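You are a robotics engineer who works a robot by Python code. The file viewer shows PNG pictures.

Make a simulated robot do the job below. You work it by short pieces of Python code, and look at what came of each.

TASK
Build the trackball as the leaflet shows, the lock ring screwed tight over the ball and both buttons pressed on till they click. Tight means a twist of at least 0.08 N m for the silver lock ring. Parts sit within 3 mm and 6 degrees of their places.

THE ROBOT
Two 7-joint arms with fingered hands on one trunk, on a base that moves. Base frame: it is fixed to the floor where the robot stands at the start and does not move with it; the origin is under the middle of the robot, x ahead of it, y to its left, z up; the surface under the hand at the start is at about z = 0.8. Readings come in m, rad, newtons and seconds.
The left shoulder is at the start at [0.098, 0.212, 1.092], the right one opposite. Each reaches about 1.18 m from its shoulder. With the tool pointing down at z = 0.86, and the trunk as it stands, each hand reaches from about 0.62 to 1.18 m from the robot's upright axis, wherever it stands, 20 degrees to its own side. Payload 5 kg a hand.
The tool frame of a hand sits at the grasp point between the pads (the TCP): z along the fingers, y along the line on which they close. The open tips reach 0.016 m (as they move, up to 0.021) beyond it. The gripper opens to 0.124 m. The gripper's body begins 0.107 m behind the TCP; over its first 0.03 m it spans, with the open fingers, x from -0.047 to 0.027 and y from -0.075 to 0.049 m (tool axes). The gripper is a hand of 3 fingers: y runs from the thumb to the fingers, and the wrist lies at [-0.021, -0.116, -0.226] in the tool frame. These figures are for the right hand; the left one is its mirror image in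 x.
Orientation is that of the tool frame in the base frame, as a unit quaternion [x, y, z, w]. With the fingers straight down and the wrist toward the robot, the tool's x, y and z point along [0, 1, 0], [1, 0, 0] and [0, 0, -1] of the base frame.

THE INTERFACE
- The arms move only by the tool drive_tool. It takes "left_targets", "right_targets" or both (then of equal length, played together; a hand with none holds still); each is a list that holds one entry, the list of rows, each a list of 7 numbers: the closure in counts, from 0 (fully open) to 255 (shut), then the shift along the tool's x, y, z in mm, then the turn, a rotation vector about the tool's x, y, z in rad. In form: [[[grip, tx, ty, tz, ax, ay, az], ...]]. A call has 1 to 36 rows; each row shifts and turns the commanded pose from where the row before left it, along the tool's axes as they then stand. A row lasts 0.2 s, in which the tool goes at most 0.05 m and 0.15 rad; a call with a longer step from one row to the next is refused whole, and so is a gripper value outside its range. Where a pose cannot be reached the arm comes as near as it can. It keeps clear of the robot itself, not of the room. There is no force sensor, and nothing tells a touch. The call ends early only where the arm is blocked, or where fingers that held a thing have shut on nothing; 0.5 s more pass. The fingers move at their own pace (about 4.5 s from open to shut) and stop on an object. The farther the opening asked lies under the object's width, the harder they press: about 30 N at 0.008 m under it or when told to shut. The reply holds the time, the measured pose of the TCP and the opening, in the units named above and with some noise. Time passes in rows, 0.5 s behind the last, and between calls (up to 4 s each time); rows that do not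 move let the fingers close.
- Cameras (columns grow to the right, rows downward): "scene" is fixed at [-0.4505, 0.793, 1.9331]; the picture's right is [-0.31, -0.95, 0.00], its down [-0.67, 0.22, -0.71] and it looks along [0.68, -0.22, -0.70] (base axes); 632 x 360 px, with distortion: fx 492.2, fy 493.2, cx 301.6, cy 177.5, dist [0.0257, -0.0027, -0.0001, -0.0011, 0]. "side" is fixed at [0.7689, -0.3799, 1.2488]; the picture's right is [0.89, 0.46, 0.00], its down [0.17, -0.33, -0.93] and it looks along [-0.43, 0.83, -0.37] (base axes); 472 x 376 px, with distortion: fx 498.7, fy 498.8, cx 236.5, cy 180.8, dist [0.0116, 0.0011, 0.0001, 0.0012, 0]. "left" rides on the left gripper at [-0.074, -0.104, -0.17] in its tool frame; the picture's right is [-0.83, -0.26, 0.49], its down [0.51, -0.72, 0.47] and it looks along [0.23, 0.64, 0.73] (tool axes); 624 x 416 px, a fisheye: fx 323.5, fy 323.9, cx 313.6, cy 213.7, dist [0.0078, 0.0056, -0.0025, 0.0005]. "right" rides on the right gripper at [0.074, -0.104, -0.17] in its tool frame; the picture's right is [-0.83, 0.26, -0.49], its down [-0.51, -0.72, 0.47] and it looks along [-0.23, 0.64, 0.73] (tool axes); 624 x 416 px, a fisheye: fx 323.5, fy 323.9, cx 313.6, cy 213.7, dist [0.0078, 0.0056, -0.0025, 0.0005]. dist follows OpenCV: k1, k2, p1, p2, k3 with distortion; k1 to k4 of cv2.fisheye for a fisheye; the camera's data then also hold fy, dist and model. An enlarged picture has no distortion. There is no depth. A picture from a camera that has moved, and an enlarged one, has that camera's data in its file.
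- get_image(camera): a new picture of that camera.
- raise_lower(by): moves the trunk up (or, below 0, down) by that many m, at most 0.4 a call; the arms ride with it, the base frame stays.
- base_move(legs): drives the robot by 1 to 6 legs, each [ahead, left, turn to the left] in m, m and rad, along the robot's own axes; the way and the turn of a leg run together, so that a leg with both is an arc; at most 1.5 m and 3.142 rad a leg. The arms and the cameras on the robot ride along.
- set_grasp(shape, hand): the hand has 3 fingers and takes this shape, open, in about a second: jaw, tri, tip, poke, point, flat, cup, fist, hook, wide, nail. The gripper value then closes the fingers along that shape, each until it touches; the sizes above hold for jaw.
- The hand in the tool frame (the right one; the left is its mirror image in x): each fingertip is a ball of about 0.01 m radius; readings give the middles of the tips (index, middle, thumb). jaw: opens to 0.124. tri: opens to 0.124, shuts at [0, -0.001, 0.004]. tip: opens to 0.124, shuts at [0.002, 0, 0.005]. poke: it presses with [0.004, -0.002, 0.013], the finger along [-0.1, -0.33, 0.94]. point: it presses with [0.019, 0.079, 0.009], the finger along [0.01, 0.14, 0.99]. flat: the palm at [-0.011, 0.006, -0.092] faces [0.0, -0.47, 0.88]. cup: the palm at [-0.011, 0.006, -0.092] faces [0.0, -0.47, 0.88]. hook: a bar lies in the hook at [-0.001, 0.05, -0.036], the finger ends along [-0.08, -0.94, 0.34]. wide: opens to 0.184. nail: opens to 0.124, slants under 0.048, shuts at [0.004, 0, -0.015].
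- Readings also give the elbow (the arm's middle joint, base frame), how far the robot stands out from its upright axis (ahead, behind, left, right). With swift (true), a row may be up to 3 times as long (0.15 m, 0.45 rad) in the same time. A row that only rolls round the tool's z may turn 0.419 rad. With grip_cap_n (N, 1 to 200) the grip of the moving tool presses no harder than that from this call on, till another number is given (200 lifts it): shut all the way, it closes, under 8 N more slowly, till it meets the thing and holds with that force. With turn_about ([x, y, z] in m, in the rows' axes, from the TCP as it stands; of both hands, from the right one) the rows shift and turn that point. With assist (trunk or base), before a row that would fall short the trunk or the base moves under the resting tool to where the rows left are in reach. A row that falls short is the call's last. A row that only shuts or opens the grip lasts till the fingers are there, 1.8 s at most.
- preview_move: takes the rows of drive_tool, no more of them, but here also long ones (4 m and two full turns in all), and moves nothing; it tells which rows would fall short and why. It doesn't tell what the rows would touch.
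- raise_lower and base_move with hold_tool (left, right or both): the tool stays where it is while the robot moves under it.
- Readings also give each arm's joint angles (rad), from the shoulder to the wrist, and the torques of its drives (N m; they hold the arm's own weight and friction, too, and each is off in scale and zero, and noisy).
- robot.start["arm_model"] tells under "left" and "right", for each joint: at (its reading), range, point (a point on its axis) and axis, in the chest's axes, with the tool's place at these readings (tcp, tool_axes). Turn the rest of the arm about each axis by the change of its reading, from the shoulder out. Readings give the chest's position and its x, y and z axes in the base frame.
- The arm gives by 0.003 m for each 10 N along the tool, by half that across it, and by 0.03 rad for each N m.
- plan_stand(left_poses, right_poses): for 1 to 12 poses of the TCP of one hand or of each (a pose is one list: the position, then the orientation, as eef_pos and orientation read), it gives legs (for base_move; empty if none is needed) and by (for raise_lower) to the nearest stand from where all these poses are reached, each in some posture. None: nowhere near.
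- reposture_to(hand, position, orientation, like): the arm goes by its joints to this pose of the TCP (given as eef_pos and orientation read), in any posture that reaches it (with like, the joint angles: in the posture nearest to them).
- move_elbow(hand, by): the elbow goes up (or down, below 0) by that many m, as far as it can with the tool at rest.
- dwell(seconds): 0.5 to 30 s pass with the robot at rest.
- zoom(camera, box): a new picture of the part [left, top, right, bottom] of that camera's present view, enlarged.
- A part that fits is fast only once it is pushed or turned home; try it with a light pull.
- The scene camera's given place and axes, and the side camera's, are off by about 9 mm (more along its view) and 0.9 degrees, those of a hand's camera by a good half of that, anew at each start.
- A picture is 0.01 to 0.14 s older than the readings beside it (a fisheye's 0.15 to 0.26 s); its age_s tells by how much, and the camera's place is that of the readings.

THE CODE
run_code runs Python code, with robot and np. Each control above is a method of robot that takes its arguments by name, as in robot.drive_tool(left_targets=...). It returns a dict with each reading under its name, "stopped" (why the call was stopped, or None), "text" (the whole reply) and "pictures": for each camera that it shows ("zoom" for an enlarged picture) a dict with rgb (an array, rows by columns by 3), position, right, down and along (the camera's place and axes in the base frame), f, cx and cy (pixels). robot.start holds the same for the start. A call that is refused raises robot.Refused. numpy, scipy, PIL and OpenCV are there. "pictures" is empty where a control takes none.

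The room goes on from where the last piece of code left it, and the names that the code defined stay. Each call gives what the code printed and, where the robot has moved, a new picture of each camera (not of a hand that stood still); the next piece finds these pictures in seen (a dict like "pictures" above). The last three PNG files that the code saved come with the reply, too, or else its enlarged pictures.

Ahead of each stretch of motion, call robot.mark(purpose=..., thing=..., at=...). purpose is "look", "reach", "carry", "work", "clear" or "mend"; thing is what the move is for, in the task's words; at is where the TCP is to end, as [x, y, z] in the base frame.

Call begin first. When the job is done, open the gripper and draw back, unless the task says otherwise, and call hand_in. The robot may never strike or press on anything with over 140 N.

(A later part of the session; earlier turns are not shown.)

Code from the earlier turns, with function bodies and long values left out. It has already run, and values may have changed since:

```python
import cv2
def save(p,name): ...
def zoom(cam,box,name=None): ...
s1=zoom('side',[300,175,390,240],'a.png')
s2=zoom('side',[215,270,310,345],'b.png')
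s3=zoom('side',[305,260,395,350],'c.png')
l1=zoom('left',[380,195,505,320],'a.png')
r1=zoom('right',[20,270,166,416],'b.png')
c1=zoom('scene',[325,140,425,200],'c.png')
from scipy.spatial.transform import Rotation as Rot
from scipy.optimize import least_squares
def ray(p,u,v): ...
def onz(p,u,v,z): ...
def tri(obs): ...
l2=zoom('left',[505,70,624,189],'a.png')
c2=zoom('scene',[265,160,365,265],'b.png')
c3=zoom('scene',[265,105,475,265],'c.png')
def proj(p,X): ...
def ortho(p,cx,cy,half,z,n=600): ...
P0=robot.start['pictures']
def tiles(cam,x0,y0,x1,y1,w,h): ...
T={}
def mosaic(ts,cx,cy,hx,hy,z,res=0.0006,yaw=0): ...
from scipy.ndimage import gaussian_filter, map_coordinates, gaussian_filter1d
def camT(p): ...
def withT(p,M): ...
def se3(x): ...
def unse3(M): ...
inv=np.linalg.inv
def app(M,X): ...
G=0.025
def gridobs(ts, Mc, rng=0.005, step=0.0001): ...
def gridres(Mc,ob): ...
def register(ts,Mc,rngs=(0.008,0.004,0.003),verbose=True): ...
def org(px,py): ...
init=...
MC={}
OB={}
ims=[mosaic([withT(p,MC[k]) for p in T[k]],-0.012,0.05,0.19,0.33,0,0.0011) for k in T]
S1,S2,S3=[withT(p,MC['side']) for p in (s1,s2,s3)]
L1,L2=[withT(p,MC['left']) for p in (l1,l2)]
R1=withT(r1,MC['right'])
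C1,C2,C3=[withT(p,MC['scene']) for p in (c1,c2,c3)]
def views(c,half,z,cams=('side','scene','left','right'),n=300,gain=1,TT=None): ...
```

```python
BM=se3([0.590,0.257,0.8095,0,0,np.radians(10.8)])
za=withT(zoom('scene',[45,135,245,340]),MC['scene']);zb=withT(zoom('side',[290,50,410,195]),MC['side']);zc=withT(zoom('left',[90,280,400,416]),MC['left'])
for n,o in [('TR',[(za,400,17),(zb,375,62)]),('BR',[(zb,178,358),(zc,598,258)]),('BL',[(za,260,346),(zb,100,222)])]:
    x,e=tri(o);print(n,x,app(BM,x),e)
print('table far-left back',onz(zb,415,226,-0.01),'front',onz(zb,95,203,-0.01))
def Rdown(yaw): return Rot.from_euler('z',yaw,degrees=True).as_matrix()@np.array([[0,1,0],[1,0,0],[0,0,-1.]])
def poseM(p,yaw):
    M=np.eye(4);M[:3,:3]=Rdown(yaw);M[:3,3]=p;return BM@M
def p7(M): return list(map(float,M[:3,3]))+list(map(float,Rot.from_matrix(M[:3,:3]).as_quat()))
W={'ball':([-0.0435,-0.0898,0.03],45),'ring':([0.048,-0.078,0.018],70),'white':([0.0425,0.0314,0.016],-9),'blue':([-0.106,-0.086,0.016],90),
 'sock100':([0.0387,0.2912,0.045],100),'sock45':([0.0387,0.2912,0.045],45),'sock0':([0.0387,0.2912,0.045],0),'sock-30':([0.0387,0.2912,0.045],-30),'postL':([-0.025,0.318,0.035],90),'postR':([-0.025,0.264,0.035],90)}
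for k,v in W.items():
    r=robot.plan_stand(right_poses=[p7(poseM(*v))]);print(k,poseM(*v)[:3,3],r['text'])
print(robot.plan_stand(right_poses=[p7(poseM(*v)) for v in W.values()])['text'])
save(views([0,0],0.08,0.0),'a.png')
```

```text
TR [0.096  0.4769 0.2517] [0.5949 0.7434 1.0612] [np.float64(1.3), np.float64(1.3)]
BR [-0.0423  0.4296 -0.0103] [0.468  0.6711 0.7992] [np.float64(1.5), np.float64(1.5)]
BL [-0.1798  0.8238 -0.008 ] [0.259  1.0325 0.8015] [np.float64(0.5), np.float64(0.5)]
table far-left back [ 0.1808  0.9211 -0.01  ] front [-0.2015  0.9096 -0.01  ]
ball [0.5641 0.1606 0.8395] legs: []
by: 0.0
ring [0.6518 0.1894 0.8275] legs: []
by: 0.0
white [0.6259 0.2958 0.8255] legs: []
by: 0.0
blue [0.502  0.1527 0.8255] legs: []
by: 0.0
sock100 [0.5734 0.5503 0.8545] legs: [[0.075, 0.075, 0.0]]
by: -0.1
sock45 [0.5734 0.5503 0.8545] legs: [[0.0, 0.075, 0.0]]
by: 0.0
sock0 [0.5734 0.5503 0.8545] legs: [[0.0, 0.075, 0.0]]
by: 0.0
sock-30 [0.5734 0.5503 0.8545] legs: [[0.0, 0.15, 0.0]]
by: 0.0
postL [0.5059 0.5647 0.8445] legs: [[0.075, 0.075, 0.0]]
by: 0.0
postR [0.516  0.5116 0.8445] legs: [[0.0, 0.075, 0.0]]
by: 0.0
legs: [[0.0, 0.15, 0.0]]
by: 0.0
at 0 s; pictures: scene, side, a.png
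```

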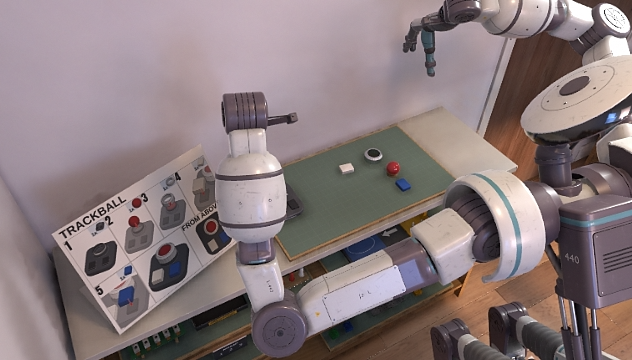

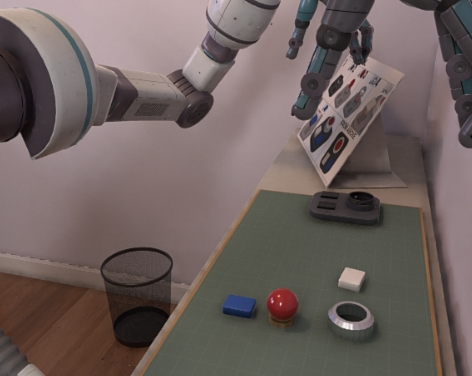

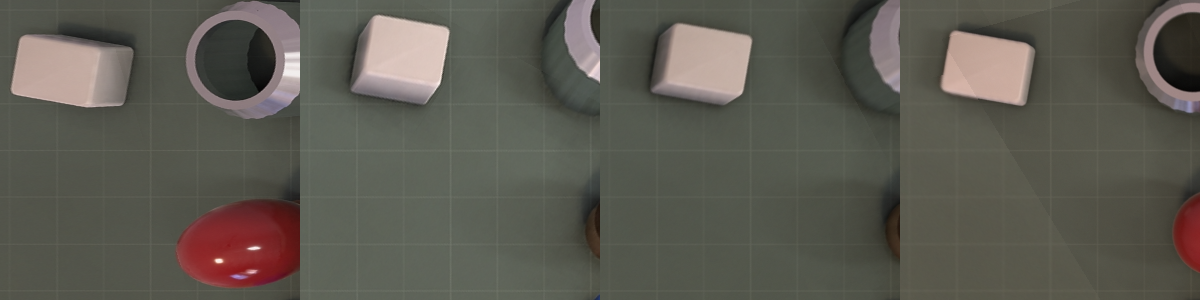

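```python
AM=robot.start['arm_model']
def chestT(r):
    M=np.eye(4);M[:3,:3]=np.array(r['chest axes']).T;M[:3,3]=r['chest position'];return M
def fk(h,q,C,pts=False):
    m=AM[h];M=C.copy();P=[]
    for i in range(7):
        p=np.array(m['point'][i]);P.append(app(M,p))
        a=np.array(m['axis'][i]);a=a/np.linalg.norm(a);t=q[i]-m['at'][i]
        K=np.array([[0,-a[2],a[1]],[a[2],0,-a[0]],[-a[1],a[0],0]]);R=np.eye(3)+np.sin(t)*K+(1-np.cos(t))*K@K
        J=np.eye(4);J[:3,:3]=R;J[:3,3]=p-R@p;M=M@J
    E=np.eye(4);E[:3,:3]=np.array(m['tool_axes']).T;E[:3,3]=m['tcp'];M=M@E
    return (M,np.array(P)) if pts else M
def perr(A,B): return np.r_[A[:3,3]-B[:3,3],Rot.from_matrix(A[:3,:3]@B[:3,:3].T).as_rotvec()]
def ik(h,M,q0,C):
    rg=np.array(AM[h]['range'])
    def f(q):
        mar=np.minimum(q-rg[:,0],rg[:,1]-q)
        return np.r_[perr(fk(h,q,C),M)*[100,100,100,30,30,30],0.1*(q-q0),0.5*np.maximum(0,0.3-mar)]
    s=least_squares(f,np.clip(q0,rg[:,0]+1e-3,rg[:,1]-1e-3),bounds=(rg[:,0],rg[:,1]))
    return s.x,np.linalg.norm(s.fun[:6])
C0=chestT(robot.start)
print(fk('right',robot.start['right_joint angles'],C0,True))
print(fk('left',robot.start['left_joint angles'],C0,True))
for b in [(0,0.15,0),(-0.05,0.25,0),(-0.05,0.2,10),(-0.08,0.3,10)]:
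    C=se3([b[0],b[1],0,0,0,np.radians(b[2])])@C0;q=np.array(robot.start['right_joint angles']);print(b)
    for k in ['ball','sock45','ring','sock100','sock45','sock0','sock-30','white','postL','blue','postR']:
        q,e=ik('right',poseM(*W[k]),q,C);print('  ',k,q.round(2),round(e,2),app(inv(BM),fk('right',q,C,True)[1][3]).round(2))
    Ml,Pl=fk('left',robot.start['left_joint angles'],C,True);print('  left tcp',app(inv(BM),Ml[:3,3]),'elbow',app(inv(BM),Pl[3]))
print('bin',app(BM,onz(withT(P0['side'],MC['side']),140,328,-0.81)))
a=zoom('scene',[380,160,632,360],'a.png')
b=zoom('scene',[390,0,500,85],'b.png')
c=zoom('side',[270,0,400,125],'c.png')
```

```text
(array([[ 0.0005,  0.9999, -0.0008,  0.6922],
       [ 1.    , -0.0006,  0.0012,  0.0564],
       [ 0.0012, -0.0008, -0.9999,  1.1403],
       [ 0.    ,  0.    ,  0.    ,  1.    ]]), array([[ 0.0987, -0.1278,  1.0912],
       [ 0.0987, -0.2115,  1.0912],
       [ 0.2212, -0.2736,  1.1329],
       [ 0.5188, -0.3868,  1.2427],
       [ 0.5595, -0.2555,  1.2914],
       [ 0.5765,  0.0348,  1.3659],
       [ 0.6096,  0.0349,  1.3219]]))
(array([[-0.0014,  1.    , -0.0003,  0.4568],
       [ 1.    ,  0.0015, -0.0007,  0.638 ],
       [-0.0007, -0.0003, -1.    ,  1.1061],
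       [ 0.    ,  0.    ,  0.    ,  1.    ]]), array([[0.0987, 0.1281, 1.0912],
       [0.0987, 0.2119, 1.0912],
       [0.0882, 0.348 , 1.0469],
       [0.0848, 0.6761, 0.9706],
       [0.171 , 0.6948, 1.0867],
       [0.341 , 0.6593, 1.3316],
       [0.3741, 0.6593, 1.2877]]))
(0, 0.15, 0)
   ball [ 2.11  0.82 -1.54  2.32 -2.    1.04 -2.51] 0.0 [-0.26 -0.61  0.25]
   sock45 [ 2.15 -0.06 -1.55  1.7  -2.1   1.16 -2.26] 0.0 [-0.06 -0.25  0.26]
   ring [ 2.65  0.55 -2.22  2.06 -1.57  0.41 -3.  ] 4.02 [-0.2  -0.51  0.45]
   sock100 [ 2.54 -0.08 -1.94  1.74 -1.57  0.45 -3.  ] 9.56 [-0.09 -0.24  0.43]
   sock45 [ 2.53 -0.12 -1.89  1.7  -1.88  0.78 -2.06] 0.0 [-0.08 -0.22  0.42]
   sock0 [ 2.41 -0.24 -1.76  1.65 -2.03  1.43 -1.35] 0.0 [-0.07 -0.16  0.37]
   sock-30 [ 2.37 -0.36 -1.72  1.49 -1.93  1.74 -0.98] 0.0 [-0.08 -0.11  0.35]
   white [ 2.4   0.26 -1.86  2.07 -2.14  1.44 -1.25] 0.0 [-0.1  -0.4   0.37]
   postL [ 2.35 -0.09 -1.76  1.71 -1.57  0.7  -3.  ] 2.92 [-0.07 -0.23  0.35]
   blue [ 2.95  0.4  -2.57  2.38 -1.73  0.03 -3.  ] 5.11 [-0.23 -0.45  0.57]
   postR [ 2.39  0.01 -1.79  1.81 -1.57  0.67 -3.  ] 3.1 [-0.07 -0.28  0.36]
  left tcp [-0.0313  0.5465  0.2966] elbow [-0.3896  0.6537  0.1611]
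(-0.05, 0.25, 0)
   ball [ 2.27  1.01 -1.72  2.23 -1.79  0.86 -2.81] 0.0 [-0.37 -0.55  0.3 ]
   sock45 [ 2.25  0.15 -1.65  1.81 -2.    1.01 -2.31] 0.0 [-0.11 -0.24  0.31]
   ring [ 2.86  0.53 -2.57  2.07 -1.62  0.13 -3.  ] 7.65 [-0.27 -0.4   0.52]
   sock100 [ 2.73  0.01 -2.2   1.88 -1.57  0.15 -3.  ] 11.07 [-0.15 -0.17  0.51]
   sock45 [ 2.68  0.02 -2.08  1.81 -1.81  0.56 -2.09] 0.0 [-0.14 -0.17  0.49]
   sock0 [ 2.68 -0.11 -2.01  1.81 -1.89  1.1  -1.27] 0.0 [-0.14 -0.11  0.49]
   sock-30 [ 2.53 -0.17 -1.88  1.68 -1.81  1.54 -0.95] 0.0 [-0.12 -0.08  0.42]
   white [ 2.59  0.41 -2.08  2.11 -2.13  1.18 -1.3 ] 0.0 [-0.19 -0.35  0.44]
   postL [ 2.92 -0.22 -2.39  1.73 -2.68 -0.37 -1.55] 0.0 [-0.19 -0.05  0.57]
   blue [ 2.82  0.63 -2.57  2.22 -2.86 -0.2  -2.08] 12.07 [-0.29 -0.44  0.49]
   postR [ 2.93 -0.14 -2.43  1.81 -2.67 -0.37 -1.64] 0.0 [-0.2  -0.1   0.58]
  left tcp [-0.0617  0.6541  0.2966] elbow [-0.42    0.7612  0.1611]
(-0.05, 0.2, 10)
   ball [ 2.12  1.15 -1.55  2.32 -1.89  0.96 -2.69] 0.0 [-0.32 -0.57  0.27]
   sock45 [ 2.16  0.27 -1.55  1.83 -2.08  1.14 -2.28] 0.0 [-0.07 -0.25  0.26]
   ring [ 2.88  0.72 -2.57  2.11 -1.61  0.25 -3.  ] 5.98 [-0.24 -0.45  0.49]
   sock100 [ 2.65  0.17 -2.14  1.86 -1.57  0.31 -3.  ] 9.84 [-0.11 -0.2   0.47]
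   sock45 [ 2.64  0.15 -2.07  1.83 -1.88  0.66 -2.02] 0.0 [-0.1  -0.19  0.47]
   sock0 [ 2.67 -0.02 -2.06  1.81 -1.87  1.15 -1.22] 0.0 [-0.11 -0.12  0.49]
   sock-30 [ 2.63 -0.12 -2.01  1.67 -1.69  1.46 -0.88] 0.0 [-0.11 -0.07  0.46]
   white [ 2.67  0.48 -2.2   2.15 -2.1   1.18 -1.18] 0.0 [-0.15 -0.35  0.46]
   postL [ 2.92 -0.14 -2.46  1.75 -2.66 -0.32 -1.51] 0.0 [-0.17 -0.07  0.57]
   blue [ 2.91  0.83 -2.57  2.43 -1.86  0.35 -3.  ] 8.68 [-0.27 -0.49  0.48]
   postR [ 2.46  0.31 -1.91  1.93 -1.57  0.6  -3.  ] 3.74 [-0.09 -0.27  0.39]
  left tcp [-0.1737  0.6955  0.2966] elbow [-0.5451  0.7388  0.1611]
(-0.08, 0.3, 10)
   ball [ 2.49  1.33 -1.97  2.24 -1.67  0.8  -3.  ] 0.02 [-0.42 -0.5   0.31]
   sock45 [ 2.37  0.46 -1.79  1.95 -1.97  0.91 -2.27] 0.0 [-0.12 -0.23  0.35]
   ring [ 2.88  0.92 -2.57  2.12 -1.75  0.37 -3.  ] 9.71 [-0.3  -0.42  0.45]
   sock100 [ 2.87  0.05 -2.57  1.66 -2.84 -0.6  -1.67] 0.01 [-0.16 -0.06  0.56]
   sock45 [ 2.76  0.28 -2.25  1.95 -1.88  0.5  -2.04] 0.0 [-0.15 -0.16  0.51]
   sock0 [ 2.69  0.19 -2.1   1.96 -1.96  1.12 -1.25] 0.0 [-0.13 -0.11  0.49]
   sock-30 [ 2.67  0.07 -2.07  1.85 -1.75  1.4  -0.88] 0.0 [-0.12 -0.05  0.48]
   white [ 2.68  0.72 -2.24  2.19 -2.17  1.14 -1.35] 0.0 [-0.21 -0.34  0.44]
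   postL [ 2.94  0.03 -2.53  1.87 -2.68 -0.34 -1.64] 0.0 [-0.18 -0.04  0.58]
   blue [ 2.9   1.02 -2.57  2.45 -1.96  0.54 -3.  ] 14.23 [-0.34 -0.44  0.43]
   postR [ 2.68  0.42 -2.18  2.08 -1.57  0.38 -3.  ] 5.59 [-0.15 -0.22  0.47]
  left tcp [-0.1844  0.7993  0.2966] elbow [-0.5558  0.8426  0.1611]
bin [-0.2808  0.856  -0.0005]
at 0 s; pictures: a.png, b.png, c.png
```

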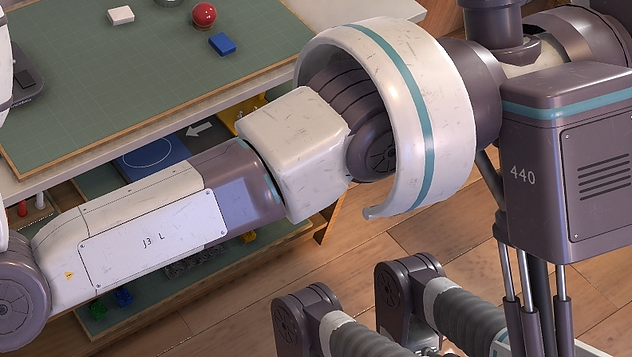

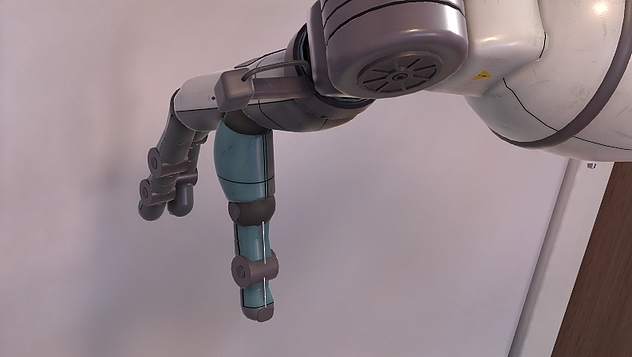

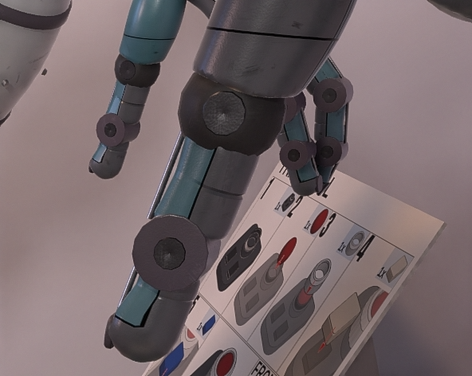

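```python
def Tof(r,h):
    M=np.eye(4);M[:3,:3]=Rot.from_quat(r[h+'_orientation']).as_matrix();M[:3,3]=r[h+'_eef_pos'];return M
sock=[0.0387,0.2912,0.045]
seq=[('ball',[-0.0435,-0.0898,0.03],-45),('sock',sock,-45),('ring',[0.048,-0.078,0.018],-10),('s',sock,-10),('s',sock,10),('s',sock,30),('s',sock,50),('s',sock,10),('s',sock,-30),('s',sock,-60),('s',sock,-90),('s',sock,-110),('white',[0.0425,0.0314,0.016],-9),('postL',[-0.025,0.318,0.035],-90),('blue',[-0.106,-0.086,0.016],-90),('postR',[-0.025,0.264,0.035],-90)]
q=np.array(robot.start['left_joint angles'])
for k,p,y in seq:
    q,e=ik('left',poseM(p,y),q,C0);P=app(inv(BM),fk('left',q,C0,True)[1]);print(k,y,q.round(2),round(e,2),'elbow',P[3].round(2),'wrist',P[5].round(2),robot.plan_stand(left_poses=[p7(poseM(p,y))])['text'].replace('\n',' '))
def rowsfrom(cur,Ms,gs):
    rows=[]
    for M,g in zip(Ms,gs):
        x=unse3(inv(cur)@M);rows.append([float(g)]+list(map(float,x[:3]*1000))+list(map(float,x[3:])));cur=M
    return rows
cur=Tof(robot.start,'left')
Ms=[poseM(p,y) for k,p,y in seq[:11]]
print(robot.preview_move(left_targets=[rowsfrom(cur,Ms,[0]*len(Ms))])['text'])
```

```text
ball -45 [ 1.06  0.69 -0.27  2.44  0.94 -1.74  0.32] 0.0 elbow [-0.25  0.3  -0.04] wrist [-0.11  0.01  0.26] legs: [] by: 0.0
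sock -45 [ 0.68  0.89  0.56  1.95  1.35 -1.73 -0.46] 0.0 elbow [-0.37  0.41 -0.  ] wrist [-0.03  0.39  0.27] legs: [] by: 0.0
ring -10 [ 1.22  0.71 -0.49  2.31  0.6  -1.83  0.82] 0.0 elbow [-0.2   0.3  -0.01] wrist [-0.06 -0.04  0.24] legs: [] by: 0.0
s -10 [ 0.64  0.82  0.58  2.14  0.96 -1.72  0.08] 0.0 elbow [-0.39  0.4  -0.03] wrist [-0.07  0.33  0.27] legs: [] by: 0.0
s 10 [ 0.58  0.9   0.51  2.21  0.79 -1.72  0.49] 0.0 elbow [-0.4   0.42 -0.  ] wrist [-0.08  0.29  0.27] legs: [] by: 0.0
s 30 [ 0.49  1.1   0.41  2.24  0.73 -1.74  1.  ] 0.0 elbow [-0.4   0.47  0.08] wrist [-0.07  0.25  0.27] legs: [] by: 0.0
s 50 [ 0.44  1.43  0.24  2.23  0.84 -1.74  1.58] 0.0 elbow [-0.38  0.51  0.22] wrist [-0.05  0.22  0.27] legs: [] by: 0.0
s 10 [ 0.26  1.16  0.6   2.21  0.94 -1.47  0.7 ] 0.0 elbow [-0.44  0.49  0.11] wrist [-0.08  0.29  0.27] legs: [] by: 0.0
s -30 [ 0.34  1.1   0.63  2.04  1.37 -1.39 -0.14] 0.0 elbow [-0.44  0.48  0.08] wrist [-0.05  0.37  0.27] legs: [] by: 0.0
s -60 [ 0.48  1.15  0.49  1.87  1.67 -1.5  -0.69] 0.0 elbow [-0.4   0.48  0.1 ] wrist [-0.    0.4   0.27] legs: [] by: 0.0
s -90 [ 0.75  1.21  0.2   1.71  1.87 -1.71 -1.15] 0.0 elbow [-0.35  0.48  0.13] wrist [0.06 0.41 0.27] legs: [] by: 0.0
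s -110 [ 1.03  1.33 -0.22  1.63  2.02 -1.77 -1.48] 0.0 elbow [-0.33  0.49  0.19] wrist [0.1  0.39 0.27] legs: [] by: 0.0
white -9 [ 0.98  0.83 -0.17  2.34  0.7  -1.74  0.67] 0.0 elbow [-0.28  0.36 -0.01] wrist [-0.07  0.07  0.24] legs: [] by: 0.0
postL -90 [ 0.46  1.13  0.54  1.82  1.85 -1.8  -1.16] 0.0 elbow [-0.41  0.48  0.09] wrist [-0.    0.43  0.26] legs: [] by: 0.0
blue -90 [ 1.01  0.7  -0.22  2.38  1.41 -1.72 -0.34] 0.0 elbow [-0.26  0.31 -0.05] wrist [-0.08  0.03  0.24] legs: [] by: 0.0
postR -90 [ 0.53  1.1   0.46  1.91  1.83 -1.76 -1.05] 0.0 elbow [-0.4   0.47  0.08] wrist [-0.    0.38  0.26] legs: [] by: 0.0
every row is in reach
left fingertips at the last pose, as now bent (base frame): [[0.578, 0.478, 0.851], [0.602, 0.483, 0.85], [0.56, 0.62, 0.853]]
at 0 s; pictures: scene, side
```

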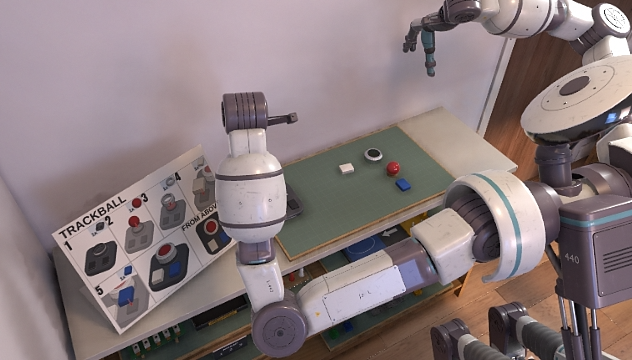

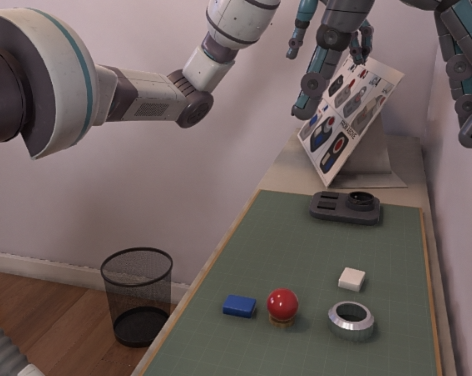

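```python
def interp(A,B,n):
    x=Rot.from_matrix(A[:3,:3].T@B[:3,:3]).as_rotvec();out=[]
    for t in np.arange(1,n+1)/n:
        M=np.eye(4);M[:3,:3]=A[:3,:3]@Rot.from_rotvec(x*t).as_matrix();M[:3,3]=A[:3,3]*(1-t)+B[:3,3]*t;out.append(M)
    return out
def dik(h,M,q,C):
    q=q.copy()
    for it in range(3):
        F=fk(h,q,C);J=np.stack([perr(fk(h,q+1e-5*np.eye(7)[i],C),F)/1e-5 for i in range(7)],1)
        q=q+np.linalg.pinv(J)@perr(M,F)
    return q
for name,d in [('none',[0,0,0]),('up.15',[0,0,0.15]),('up.15 back.06',[-0.06,0,0.15]),('back.15',[-0.15,0,0])]:
    C=se3(d+[0,0,0])@C0;q=np.array(robot.start['left_joint angles']);cur=fk('left',q,C);print(name)
    for k,p,y in seq:
        M=poseM(p,y)
        for m in interp(cur,M,8): q=dik('left',m,q,C)
        cur=M;P=app(inv(BM),fk('left',q,C,True)[1])
        if k!='s' or y in(50,-90): print('  ',k,y,q.round(2),'elbow',P[3].round(2))
r=robot.preview_move(left_targets=[rowsfrom(Tof(robot.start,'left'),Ms[:1],[0])]);print({k:v for k,v in r.items() if k!='pictures'})
```

```text
none
   ball -45 [-0.14  2.17  0.56  2.44  0.98 -0.63  1.08] elbow [-0.2   0.39  0.47]
   sock -45 [ 1.06  1.89 -0.7   1.96  2.15 -0.67 -0.66] elbow [-0.43  0.51  0.41]
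   ring -10 [-0.23  2.32  0.62  2.31  0.9  -0.93  1.72] elbow [-0.15  0.32  0.48]
   s 50 [ 1.09  1.63 -0.52  2.23  0.94 -1.58  1.72] elbow [-0.38  0.51  0.3 ]
   s -90 [ 1.34  1.58 -0.74  1.71  2.2  -1.35 -1.33] elbow [-0.37  0.51  0.29]
   white -9 [ 1.38  1.24 -0.77  2.34  0.86 -1.4   1.02] elbow [-0.27  0.46  0.17]
   postL -90 [ 1.34  1.77 -0.9   1.82  2.34 -1.24 -1.47] elbow [-0.43  0.52  0.35]
   blue -90 [ 1.43  1.15 -0.82  2.38  1.58 -1.18 -0.3 ] elbow [-0.24  0.43  0.15]
   postR -90 [ 1.26  1.75 -0.8   1.91  2.3  -1.17 -1.36] elbow [-0.42  0.52  0.34]
up.15
   ball -45 [ 0.95  0.96 -0.62  2.35  0.75 -1.23  0.41] elbow [-0.3   0.4   0.16]
   sock -45 [ 0.74  1.77 -0.66  1.89  2.12 -0.44 -0.77] elbow [-0.38  0.51  0.51]
   ring -10 [-0.76  2.24  0.87  2.22  0.56 -1.04  1.74] elbow [-0.11  0.34  0.47]
   s 50 [-0.36  1.63  0.57  2.16  0.71 -1.38  1.92] elbow [-0.35  0.51  0.43]
   s -90 [-0.42  1.64  0.67  1.65  2.28 -1.07 -1.56] elbow [-0.34  0.5   0.44]
   white -9 [-0.68  1.98  0.76  2.25  0.52 -0.93  1.57] elbow [-0.2   0.43  0.46]
   postL -90 [-0.16  1.39  0.54  1.75  2.06 -1.23 -1.48] elbow [-0.43  0.52  0.36]
   blue -90 [-0.36  2.48  0.25  2.28  1.84  0.07 -0.48] elbow [-0.11  0.27  0.61]
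   postR -90 [-0.21  1.46  0.53  1.84  2.08 -1.1  -1.41] elbow [-0.41  0.52  0.39]
up.15 back.06
   ball -45 [-0.57  2.25  0.66  2.22  0.58 -0.56  1.28] elbow [-0.18  0.36  0.52]
   sock -45 [-0.07  2.29 -0.33  1.77  0.82  0.41  0.92] elbow [-0.26  0.38  0.65]
   ring -10 [-0.72  2.32  0.83  2.07  0.64 -0.94  1.71] elbow [-0.15  0.32  0.49]
   s 50 [-0.36  1.83  0.52  2.03  0.81 -1.27  1.99] elbow [-0.33  0.48  0.48]
   s -90 [-0.46  1.83  0.61  1.51  2.48 -1.02 -1.67] elbow [-0.33  0.48  0.47]
   white -9 [-0.32  2.95 -0.11  2.11  2.96  0.57 -0.  ] elbow [-0.14  0.08  0.68]
   postL -90 [-0.26  1.65  0.46  1.63  2.32 -1.06 -1.62] elbow [-0.4   0.51  0.44]
   blue -90 [-0.46  2.37  0.44  2.15  2.21 -0.15 -0.88] elbow [-0.17  0.32  0.57]
   postR -90 [-0.32  1.69  0.51  1.72  2.31 -0.97 -1.53] elbow [-0.38  0.51  0.45]
back.15
   ball -45 [-0.27  2.34  0.65  2.07  1.3  -0.47  0.78] elbow [-0.29  0.35  0.48]
   sock -45 [-0.14  1.79  0.58  1.62  2.07 -0.8  -0.59] elbow [-0.45  0.51  0.35]
   ring -10 [-0.31  2.51  0.61  1.92  1.1  -0.7   1.53] elbow [-0.26  0.27  0.49]
   s 50 [ 0.01  2.18  0.24  1.88  1.23 -1.11  1.89] elbow [-0.38  0.42  0.49]
   s -90 [-0.37  1.99  0.69  1.31  2.55 -1.24 -1.57] elbow [-0.37  0.46  0.37]
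   white -9 [-0.08  3.05 -0.16  1.96  2.56  0.21  0.47] elbow [-0.3   0.06  0.62]
   postL -90 [-0.23  1.82  0.64  1.48  2.42 -1.25 -1.51] elbow [-0.43  0.5   0.35]
   blue -90 [-0.33  2.29  0.68  2.    2.35 -0.54 -0.88] elbow [-0.29  0.36  0.45]
   postR -90 [-0.25  1.85  0.66  1.56  2.41 -1.17 -1.43] elbow [-0.42  0.5   0.36]
{'stopped': None, 'text': 'every row is in reach\nleft fingertips at the last pose, as now bent (base frame): [[0.618, 0.112, 0.836], [0.632, 0.133, 0.835], [0.504, 0.2, 0.838]]', 'every row is in reach': '', 'left fingertips at the last pose, as now bent (base frame)': [[0.618, 0.112, 0.836], [0.632, 0.133, 0.835], [0.504, 0.2, 0.838]]}
at 0 s; pictures: scene, side
```

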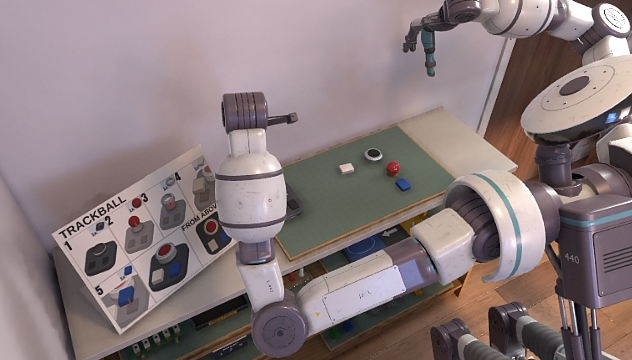

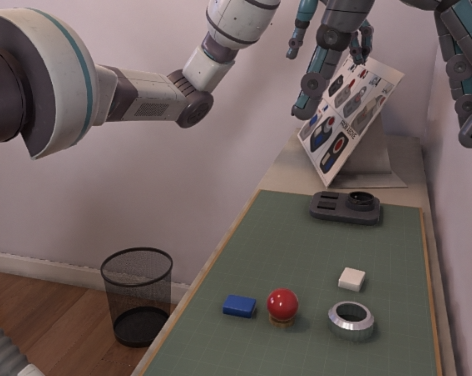

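```python
cams=list(T)
OFF=np.zeros((2,30))
def gridres(Mc,ob,off=None):
    off=OFF if off is None else off
    D,ax,val=ob;d=D@Mc[:3,:3].T;o=Mc[:3,3];X=o+d*(-o[2]/d[:,2])[:,None]
    return X[np.arange(len(ax)),ax]-val-off[ax,np.round(val/G).astype(int)+12]
def mkoff(x):
    o=x[25:].reshape(2,30).copy();o[0]+=x[24]*(np.arange(30)-12)*G;return o
def f(x):
    o=mkoff(x)
    return np.concatenate([gridres(MC[k]@se3(x[6*i:6*i+6]),OB[k],o)*1000 for i,k in enumerate(cams)]+[x[25:]*300])
s=least_squares(f,np.zeros(85),loss='soft_l1',f_scale=0.1,x_scale=0.001)
OFF=mkoff(s.x);print('aspect',s.x[24],(OFF*1000).round(2))
for i,k in enumerate(cams):
    MC[k]=MC[k]@se3(s.x[6*i:6*i+6]);r=gridres(MC[k],OB[k])*1000;x=unse3(camT(T[k][0])@inv(MC[k]));print(k,np.median(abs(r)),x[:3],np.degrees(x[3:]))
save(np.vstack([views([0.0425,0.0314],0.03,0.012),views([-0.106,-0.086],0.03,0.012),views([0.0483,-0.078],0.0375,0.0234)]),'a.png')
```

```text
aspect -0.00034088470508298284 [[ 0.1   0.09  0.09  0.08  0.07  0.07 -0.1   0.12 -0.06  0.17  0.    0.19  0.02 -0.16  0.04 -0.15  0.09 -0.11 -0.05 -0.06 -0.07 -0.08 -0.09 -0.09 -0.1  -0.11
  -0.12 -0.13 -0.14 -0.14]
 [-0.   -0.    0.03 -0.01 -0.07  0.27 -0.23  0.29  0.01  0.16  0.07  0.01 -0.07 -0.05 -0.2   0.23 -0.29  0.19  0.01  0.04 -0.03 -0.09 -0.14 -0.05 -0.29  0.23
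   0.    0.    0.    0.  ]]
side 0.028164209025846473 [0.5855 0.256  0.813 ] [ 0.15    0.1965 11.0209]
scene 0.062420489893355496 [0.5754 0.26   0.8126] [ 0.1267  0.6571 10.6876]
left 0.032692445950153644 [0.5934 0.2587 0.8078] [-0.2148  0.1514 11.042 ]
right 0.04310977713546991 [0.5895 0.2551 0.811 ] [-0.2429  0.4382 10.5079]
at 0 s; pictures: a.png
```

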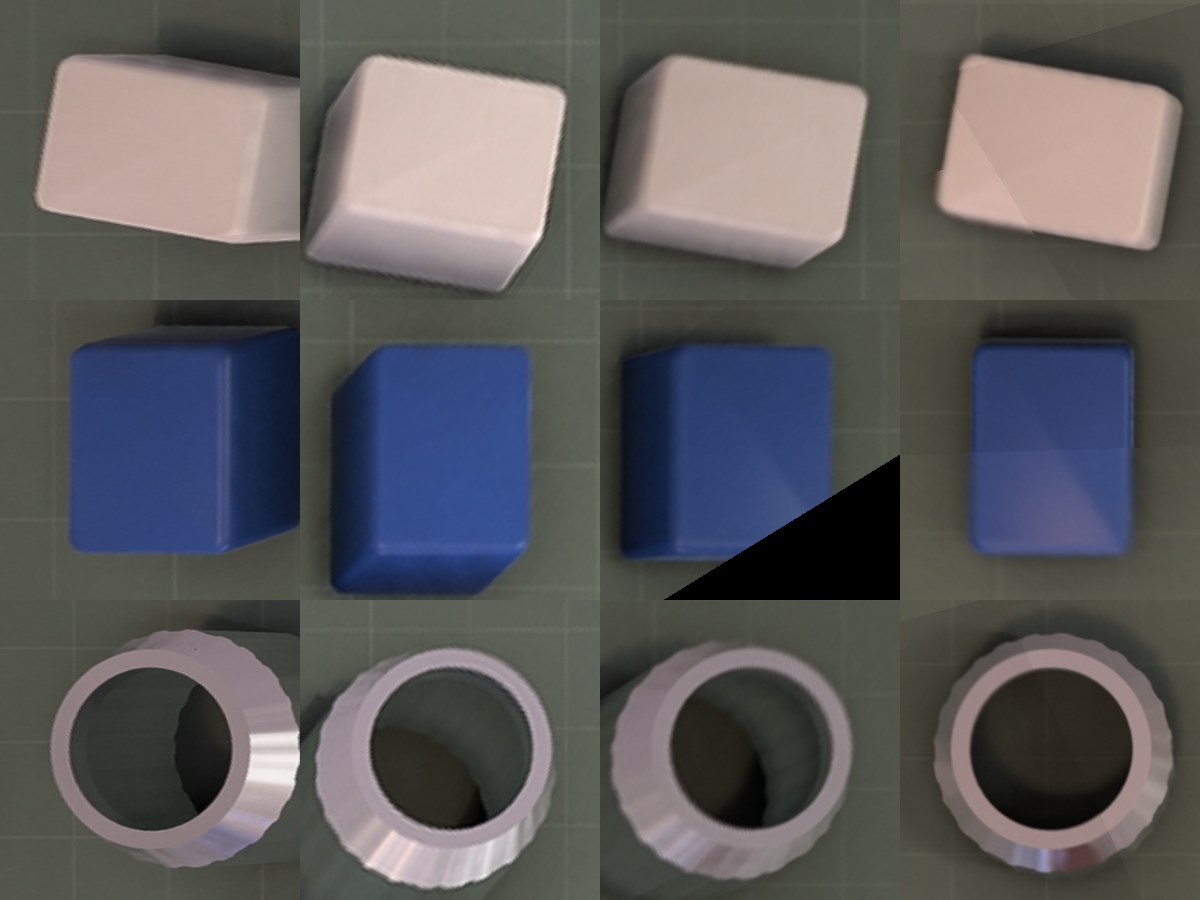

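```python
def cross(im,n):
    im=im.copy()
    for x in range(n//2,im.shape[1],n):
        for y in range(n//2,im.shape[0],n): cv2.drawMarker(im,(x,y),(255,255,0),cv2.MARKER_CROSS,12,1)
    return im
cs=('side','scene','left')
save(cross(np.vstack([views([-0.0253,0.264],0.03,0.023,cs,300,2.5),views([-0.0253,0.318],0.03,0.023,cs,300,2.5),views([0.0387,0.2912],0.0375,0.0372,cs,300,2.5)]),300),'a.png')
save(cross(views([-0.0435,-0.0898],0.0375,0.0257),300),'b.png')
S1=withT(zoom('side',[335,178,395,226]),MC['side'])
def circ(c,r,n=72):
    t=np.linspace(0,2*np.pi,n,endpoint=False);return np.array(c)+np.stack([r*np.cos(t),r*np.sin(t),0*t],1)
def draw(p,Xs,gain=1,sc=2,col=(0,255,0)):
    im=np.clip(cv2.resize(np.asarray(p['rgb']).astype(np.float32),None,fx=sc,fy=sc,interpolation=cv2.INTER_CUBIC)*gain,0,255).astype(np.uint8)
    for X in Xs:
        for u in proj(p,X):
            if abs(u).max()<5000: cv2.circle(im,(int(round((u[0]+.5)*sc-.5)),int(round((u[1]+.5)*sc-.5))),1,col,-1)
    return im
save(draw(S1,[circ([0.0387,0.2912,0.0372],0.0255),circ([0.0387,0.2912,0.028],0.03),circ([0.0387,0.2912,0.017],0.03)],2.5),'c.png')
```

```text
at 0 s; pictures: a.png, b.png, c.png
```

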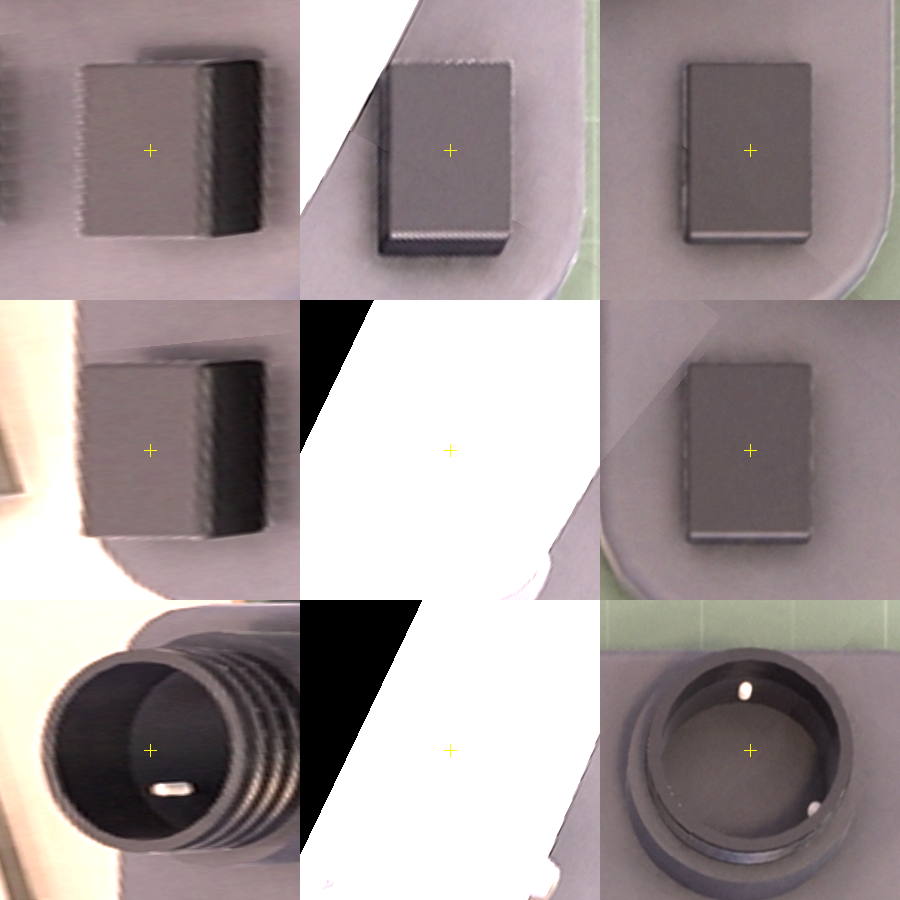

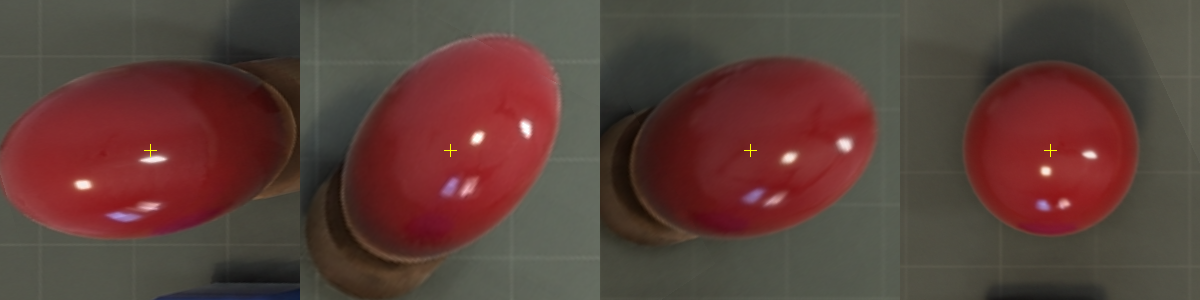

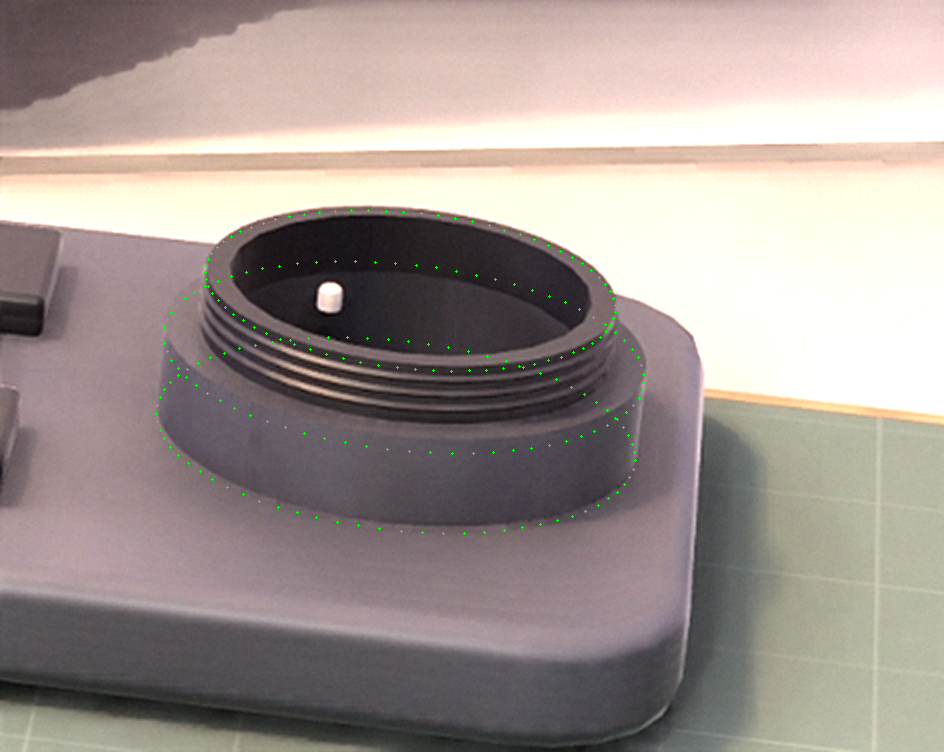

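```python
def meas(h='left',n=6):
    Ms=[];rs=[]
    for i in range(n):
        r=robot.get_image(camera='side')
        if h+'_eef_pos' not in r: return None,r
        Ms.append(Tof(r,h));rs.append(r)
    M=np.eye(4);M[:3,3]=np.mean([m[:3,3] for m in Ms],0);M[:3,:3]=Rot.from_matrix([m[:3,:3] for m in Ms]).mean().as_matrix()
    out={k:np.mean([r[h+'_'+k] for r in rs],0) for k in ['fingertips','width','joint torques','joint angles','elbow']};out['sd']=np.std([m[:3,3] for m in Ms],0);out['C']=chestT(rs[-1])
    return M,out
E0,o=meas();print(E0,o if E0 is not None else o['text'])
if E0 is None: E0=Tof(robot.start,'left')
CMD={'left':E0.copy()};GR={'left':0}
def cnt(w): return float(np.clip(255*(1-w/0.124),0,255))
def show(M):
    m=inv(BM)@M;R=m[:3,:3]@Rdown(0).T;e=Rot.from_matrix(R).as_euler('zyx',degrees=True)
    return 'M %s yaw %.1f tilt %.2f %.2f'%((m[:3,3]*1000).round(1),e[0],e[1],e[2])
LOG=[]
def send(Ms,gs,h='left',**kw):
    if np.isscalar(gs): gs=[gs]*len(Ms)
    rows=rowsfrom(CMD[h],Ms,gs)
    r=robot.drive_tool(**{h+'_targets':[rows]},**kw)
    CMD[h]=Ms[-1].copy();GR[h]=gs[-1];E=Tof(r,h);LOG.append((CMD[h],{k:v for k,v in r.items() if k!='pictures'}))
    print('t',r['clock'],'stopped',r['stopped'],'| cmd',show(CMD[h]),'| meas',show(E),'| w',r[h+'_width'],'elbow',app(inv(BM),r[h+'_elbow']).round(3))
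    return r
def bez(ctrl,y0,y1,n,ease=True):
    ctrl=np.array(ctrl,float);tt=np.linspace(0,1,400);P=np.repeat(ctrl[None],400,0)
    while P.shape[1]>1: P=P[:,:-1]*(1-tt[:,None,None])+P[:,1:]*tt[:,None,None]
    P=P[:,0];L=np.r_[0,np.cumsum(np.linalg.norm(np.diff(P,axis=0),axis=1))]+1e-9*tt
    out=[]
    for t in np.arange(1,n+1)/n:
        s_=0.3*t+0.7*(3*t*t-2*t**3) if ease else t
        out.append(poseM([np.interp(s_*L[-1],L,P[:,i]) for i in range(3)],y0+(y1-y0)*s_))
    return out
def here(h='left'):
    m=inv(BM)@CMD[h];return m[:3,3].copy(),Rot.from_matrix(m[:3,:3]@Rdown(0).T).as_euler('zyx',degrees=True)[0]
p,y=here();print(p,y)
robot.mark(purpose='reach',thing='ball',at=list(poseM([-0.043,-0.09,0.031],0)[:3,3]))
r=send(bez([p,[-0.05,0.08,0.27],[-0.045,-0.04,0.17]],y,-40,15),cnt(0.066))
print(r['text'])
```

```text
None taken
[-0.0601  0.3995  0.2968] -10.800000000000002
t 3.5 stopped None | cmd M [-45. -40. 170.] yaw -40.0 tilt 0.00 -0.00 | meas M [-45.7 -39.9 170. ] yaw -39.9 tilt -0.07 0.15 | w 0.0663 elbow [-0.29   0.456  0.431]
clock: 3.5
left_eef_pos: [0.5526, 0.2092, 0.9795]
left_orientation: [0.862, 0.507, 0.001, -0.001]
left_width: 0.0663
left_shape: jaw
left_fingertips: [[-0.0078, 0.0431, 0.0052], [0.015, 0.0422, 0.0044], [0.0003, -0.0446, 0.0026]]
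left_joint angles: [0.091, 1.929, 0.756, 2.433, 1.506, -0.932, 0.709]
left_joint torques: [22.97, 19.64, 14.43, -3.04, -0.28, 0.49, 0.57]
left_elbow: [0.2195, 0.6503, 1.2406]
right_eef_pos: [0.6918, 0.0564, 1.1422]
right_orientation: [0.707, 0.707, 0.0, 0.001]
right_width: 0.1238
right_shape: jaw
right_fingertips: [[0.009, 0.0712, 0.0041], [-0.0164, 0.0714, 0.005], [0.0006, -0.0719, 0.002]]
right_joint angles: [2.525, 0.447, -1.342, 1.873, -1.82, 1.735, -1.768]
right_joint torques: [52.02, 0.11, 18.51, -6.97, -1.53, -0.69, 0.27]
right_elbow: [0.517, -0.3881, 1.2445]
left joints allow a turn about the tool's z of: [3.316, -2.269]
trunk travel left (down, up): [-0.281, 0.283]
robot x, y, heading: [-0.0015, 0.002, -0.002]
stands out: [0.787, 0.296, 0.739, 0.465]
chest position: [0.0825, 0.0001, 1.1029]
chest axes: [[0.8102, 0.0, -0.5862], [0.0, 1.0, 0.0001], [0.5862, -0.0001, 0.8102]]
at 4 s; pictures: scene, left, side
```

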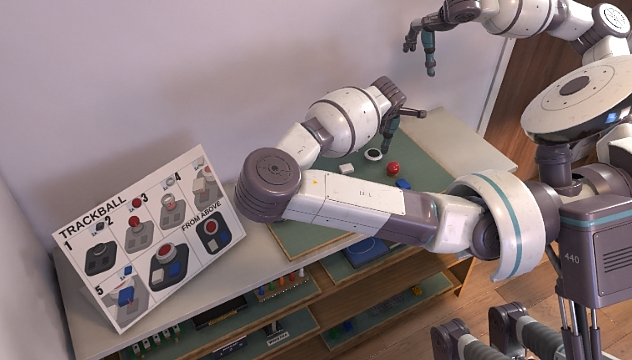

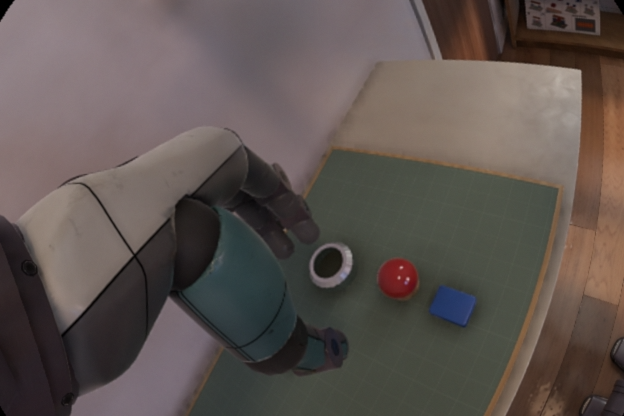

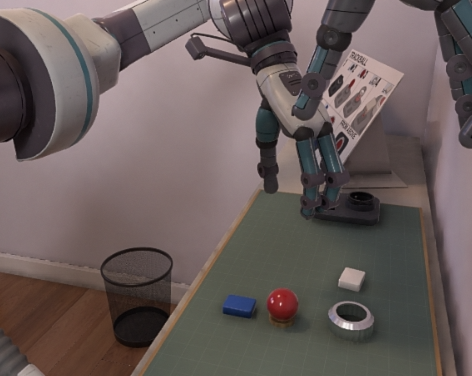

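```python
HE=[(Tof(robot.start,'left'),MC['left'].copy())]
XC=inv(Tof(robot.start,'left'))@BM@MC['left']   # camera in tool
XC0=inv(Tof(robot.start,'left'))@camT(P0['left'])
def handreg(r,add=True,box=(290,140,624,416),sz=140):
    ts=tiles('left',*box,sz,sz)
    E=Tof(r,'left');Mc,ob=register(ts,inv(BM)@E@XC)
    if add: HE.append((E,Mc))
    x=unse3(camT(ts[0])@inv(Mc));print('BM by nominal cam',x[:3],np.degrees(x[3:]))
    print('tool by cam',show(BM@Mc@inv(XC)))
    return Mc,[withT(p,Mc) for p in ts]
Mc,ts=handreg(r)
def zat(cam,X,half,Mc=None):
    Mc=MC[cam] if Mc is None else Mc
    p=withT(P0[cam],Mc);u=proj(p,X)[0];H,W=p['rgb'].shape[:2]
    h=half*p['f']/np.linalg.norm(np.array(X)-Mc[:3,3])
    box=[int(max(0,u[0]-h)),int(max(0,u[1]-h)),int(min(W,u[0]+h)),int(min(H,u[1]+h))]
    return withT(zoom(cam,box),Mc)
def sph(p,c,r,n=48):
    d=np.array(c)-p['position'];d/=np.linalg.norm(d);a=np.cross(d,[0.1,0.2,1]);a/=np.linalg.norm(a);b=np.cross(d,a);t=np.linspace(0,2*np.pi,n,endpoint=False)
    return np.array(c)+r*(np.outer(np.cos(t),a)+np.outer(np.sin(t),b))
def tipsM(r): return app(inv(BM)@Tof(r,'left'),r['left_fingertips'])
tp=tipsM(r);print(tp)
Z1={}
for cam,n,m in [('side','a',None),('left','b',Mc),('right','c',None)]:
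    z=zat(cam,(tp[0]+tp[1])/4+tp[2]/2,0.065,m);Z1[cam]=z;save(draw(z,[sph(z,t,0.01) for t in tp],1.7,2 if cam=='side' else 1.5),n+'.png')
rA=r
```

```text
n 401 med 0.036 rms 0.063
BM by nominal cam [0.5915 0.2583 0.8061] [-0.1605  0.0199 11.0512]
tool by cam M [-44.3 -41.1 169.9] yaw -39.9 tilt -0.03 0.29
[[-0.0176 -0.0735  0.1647]
 [-0.0037 -0.0555  0.1656]
 [-0.0797 -0.0111  0.1674]]
at 4 s; pictures: a.png, b.png, c.png
```

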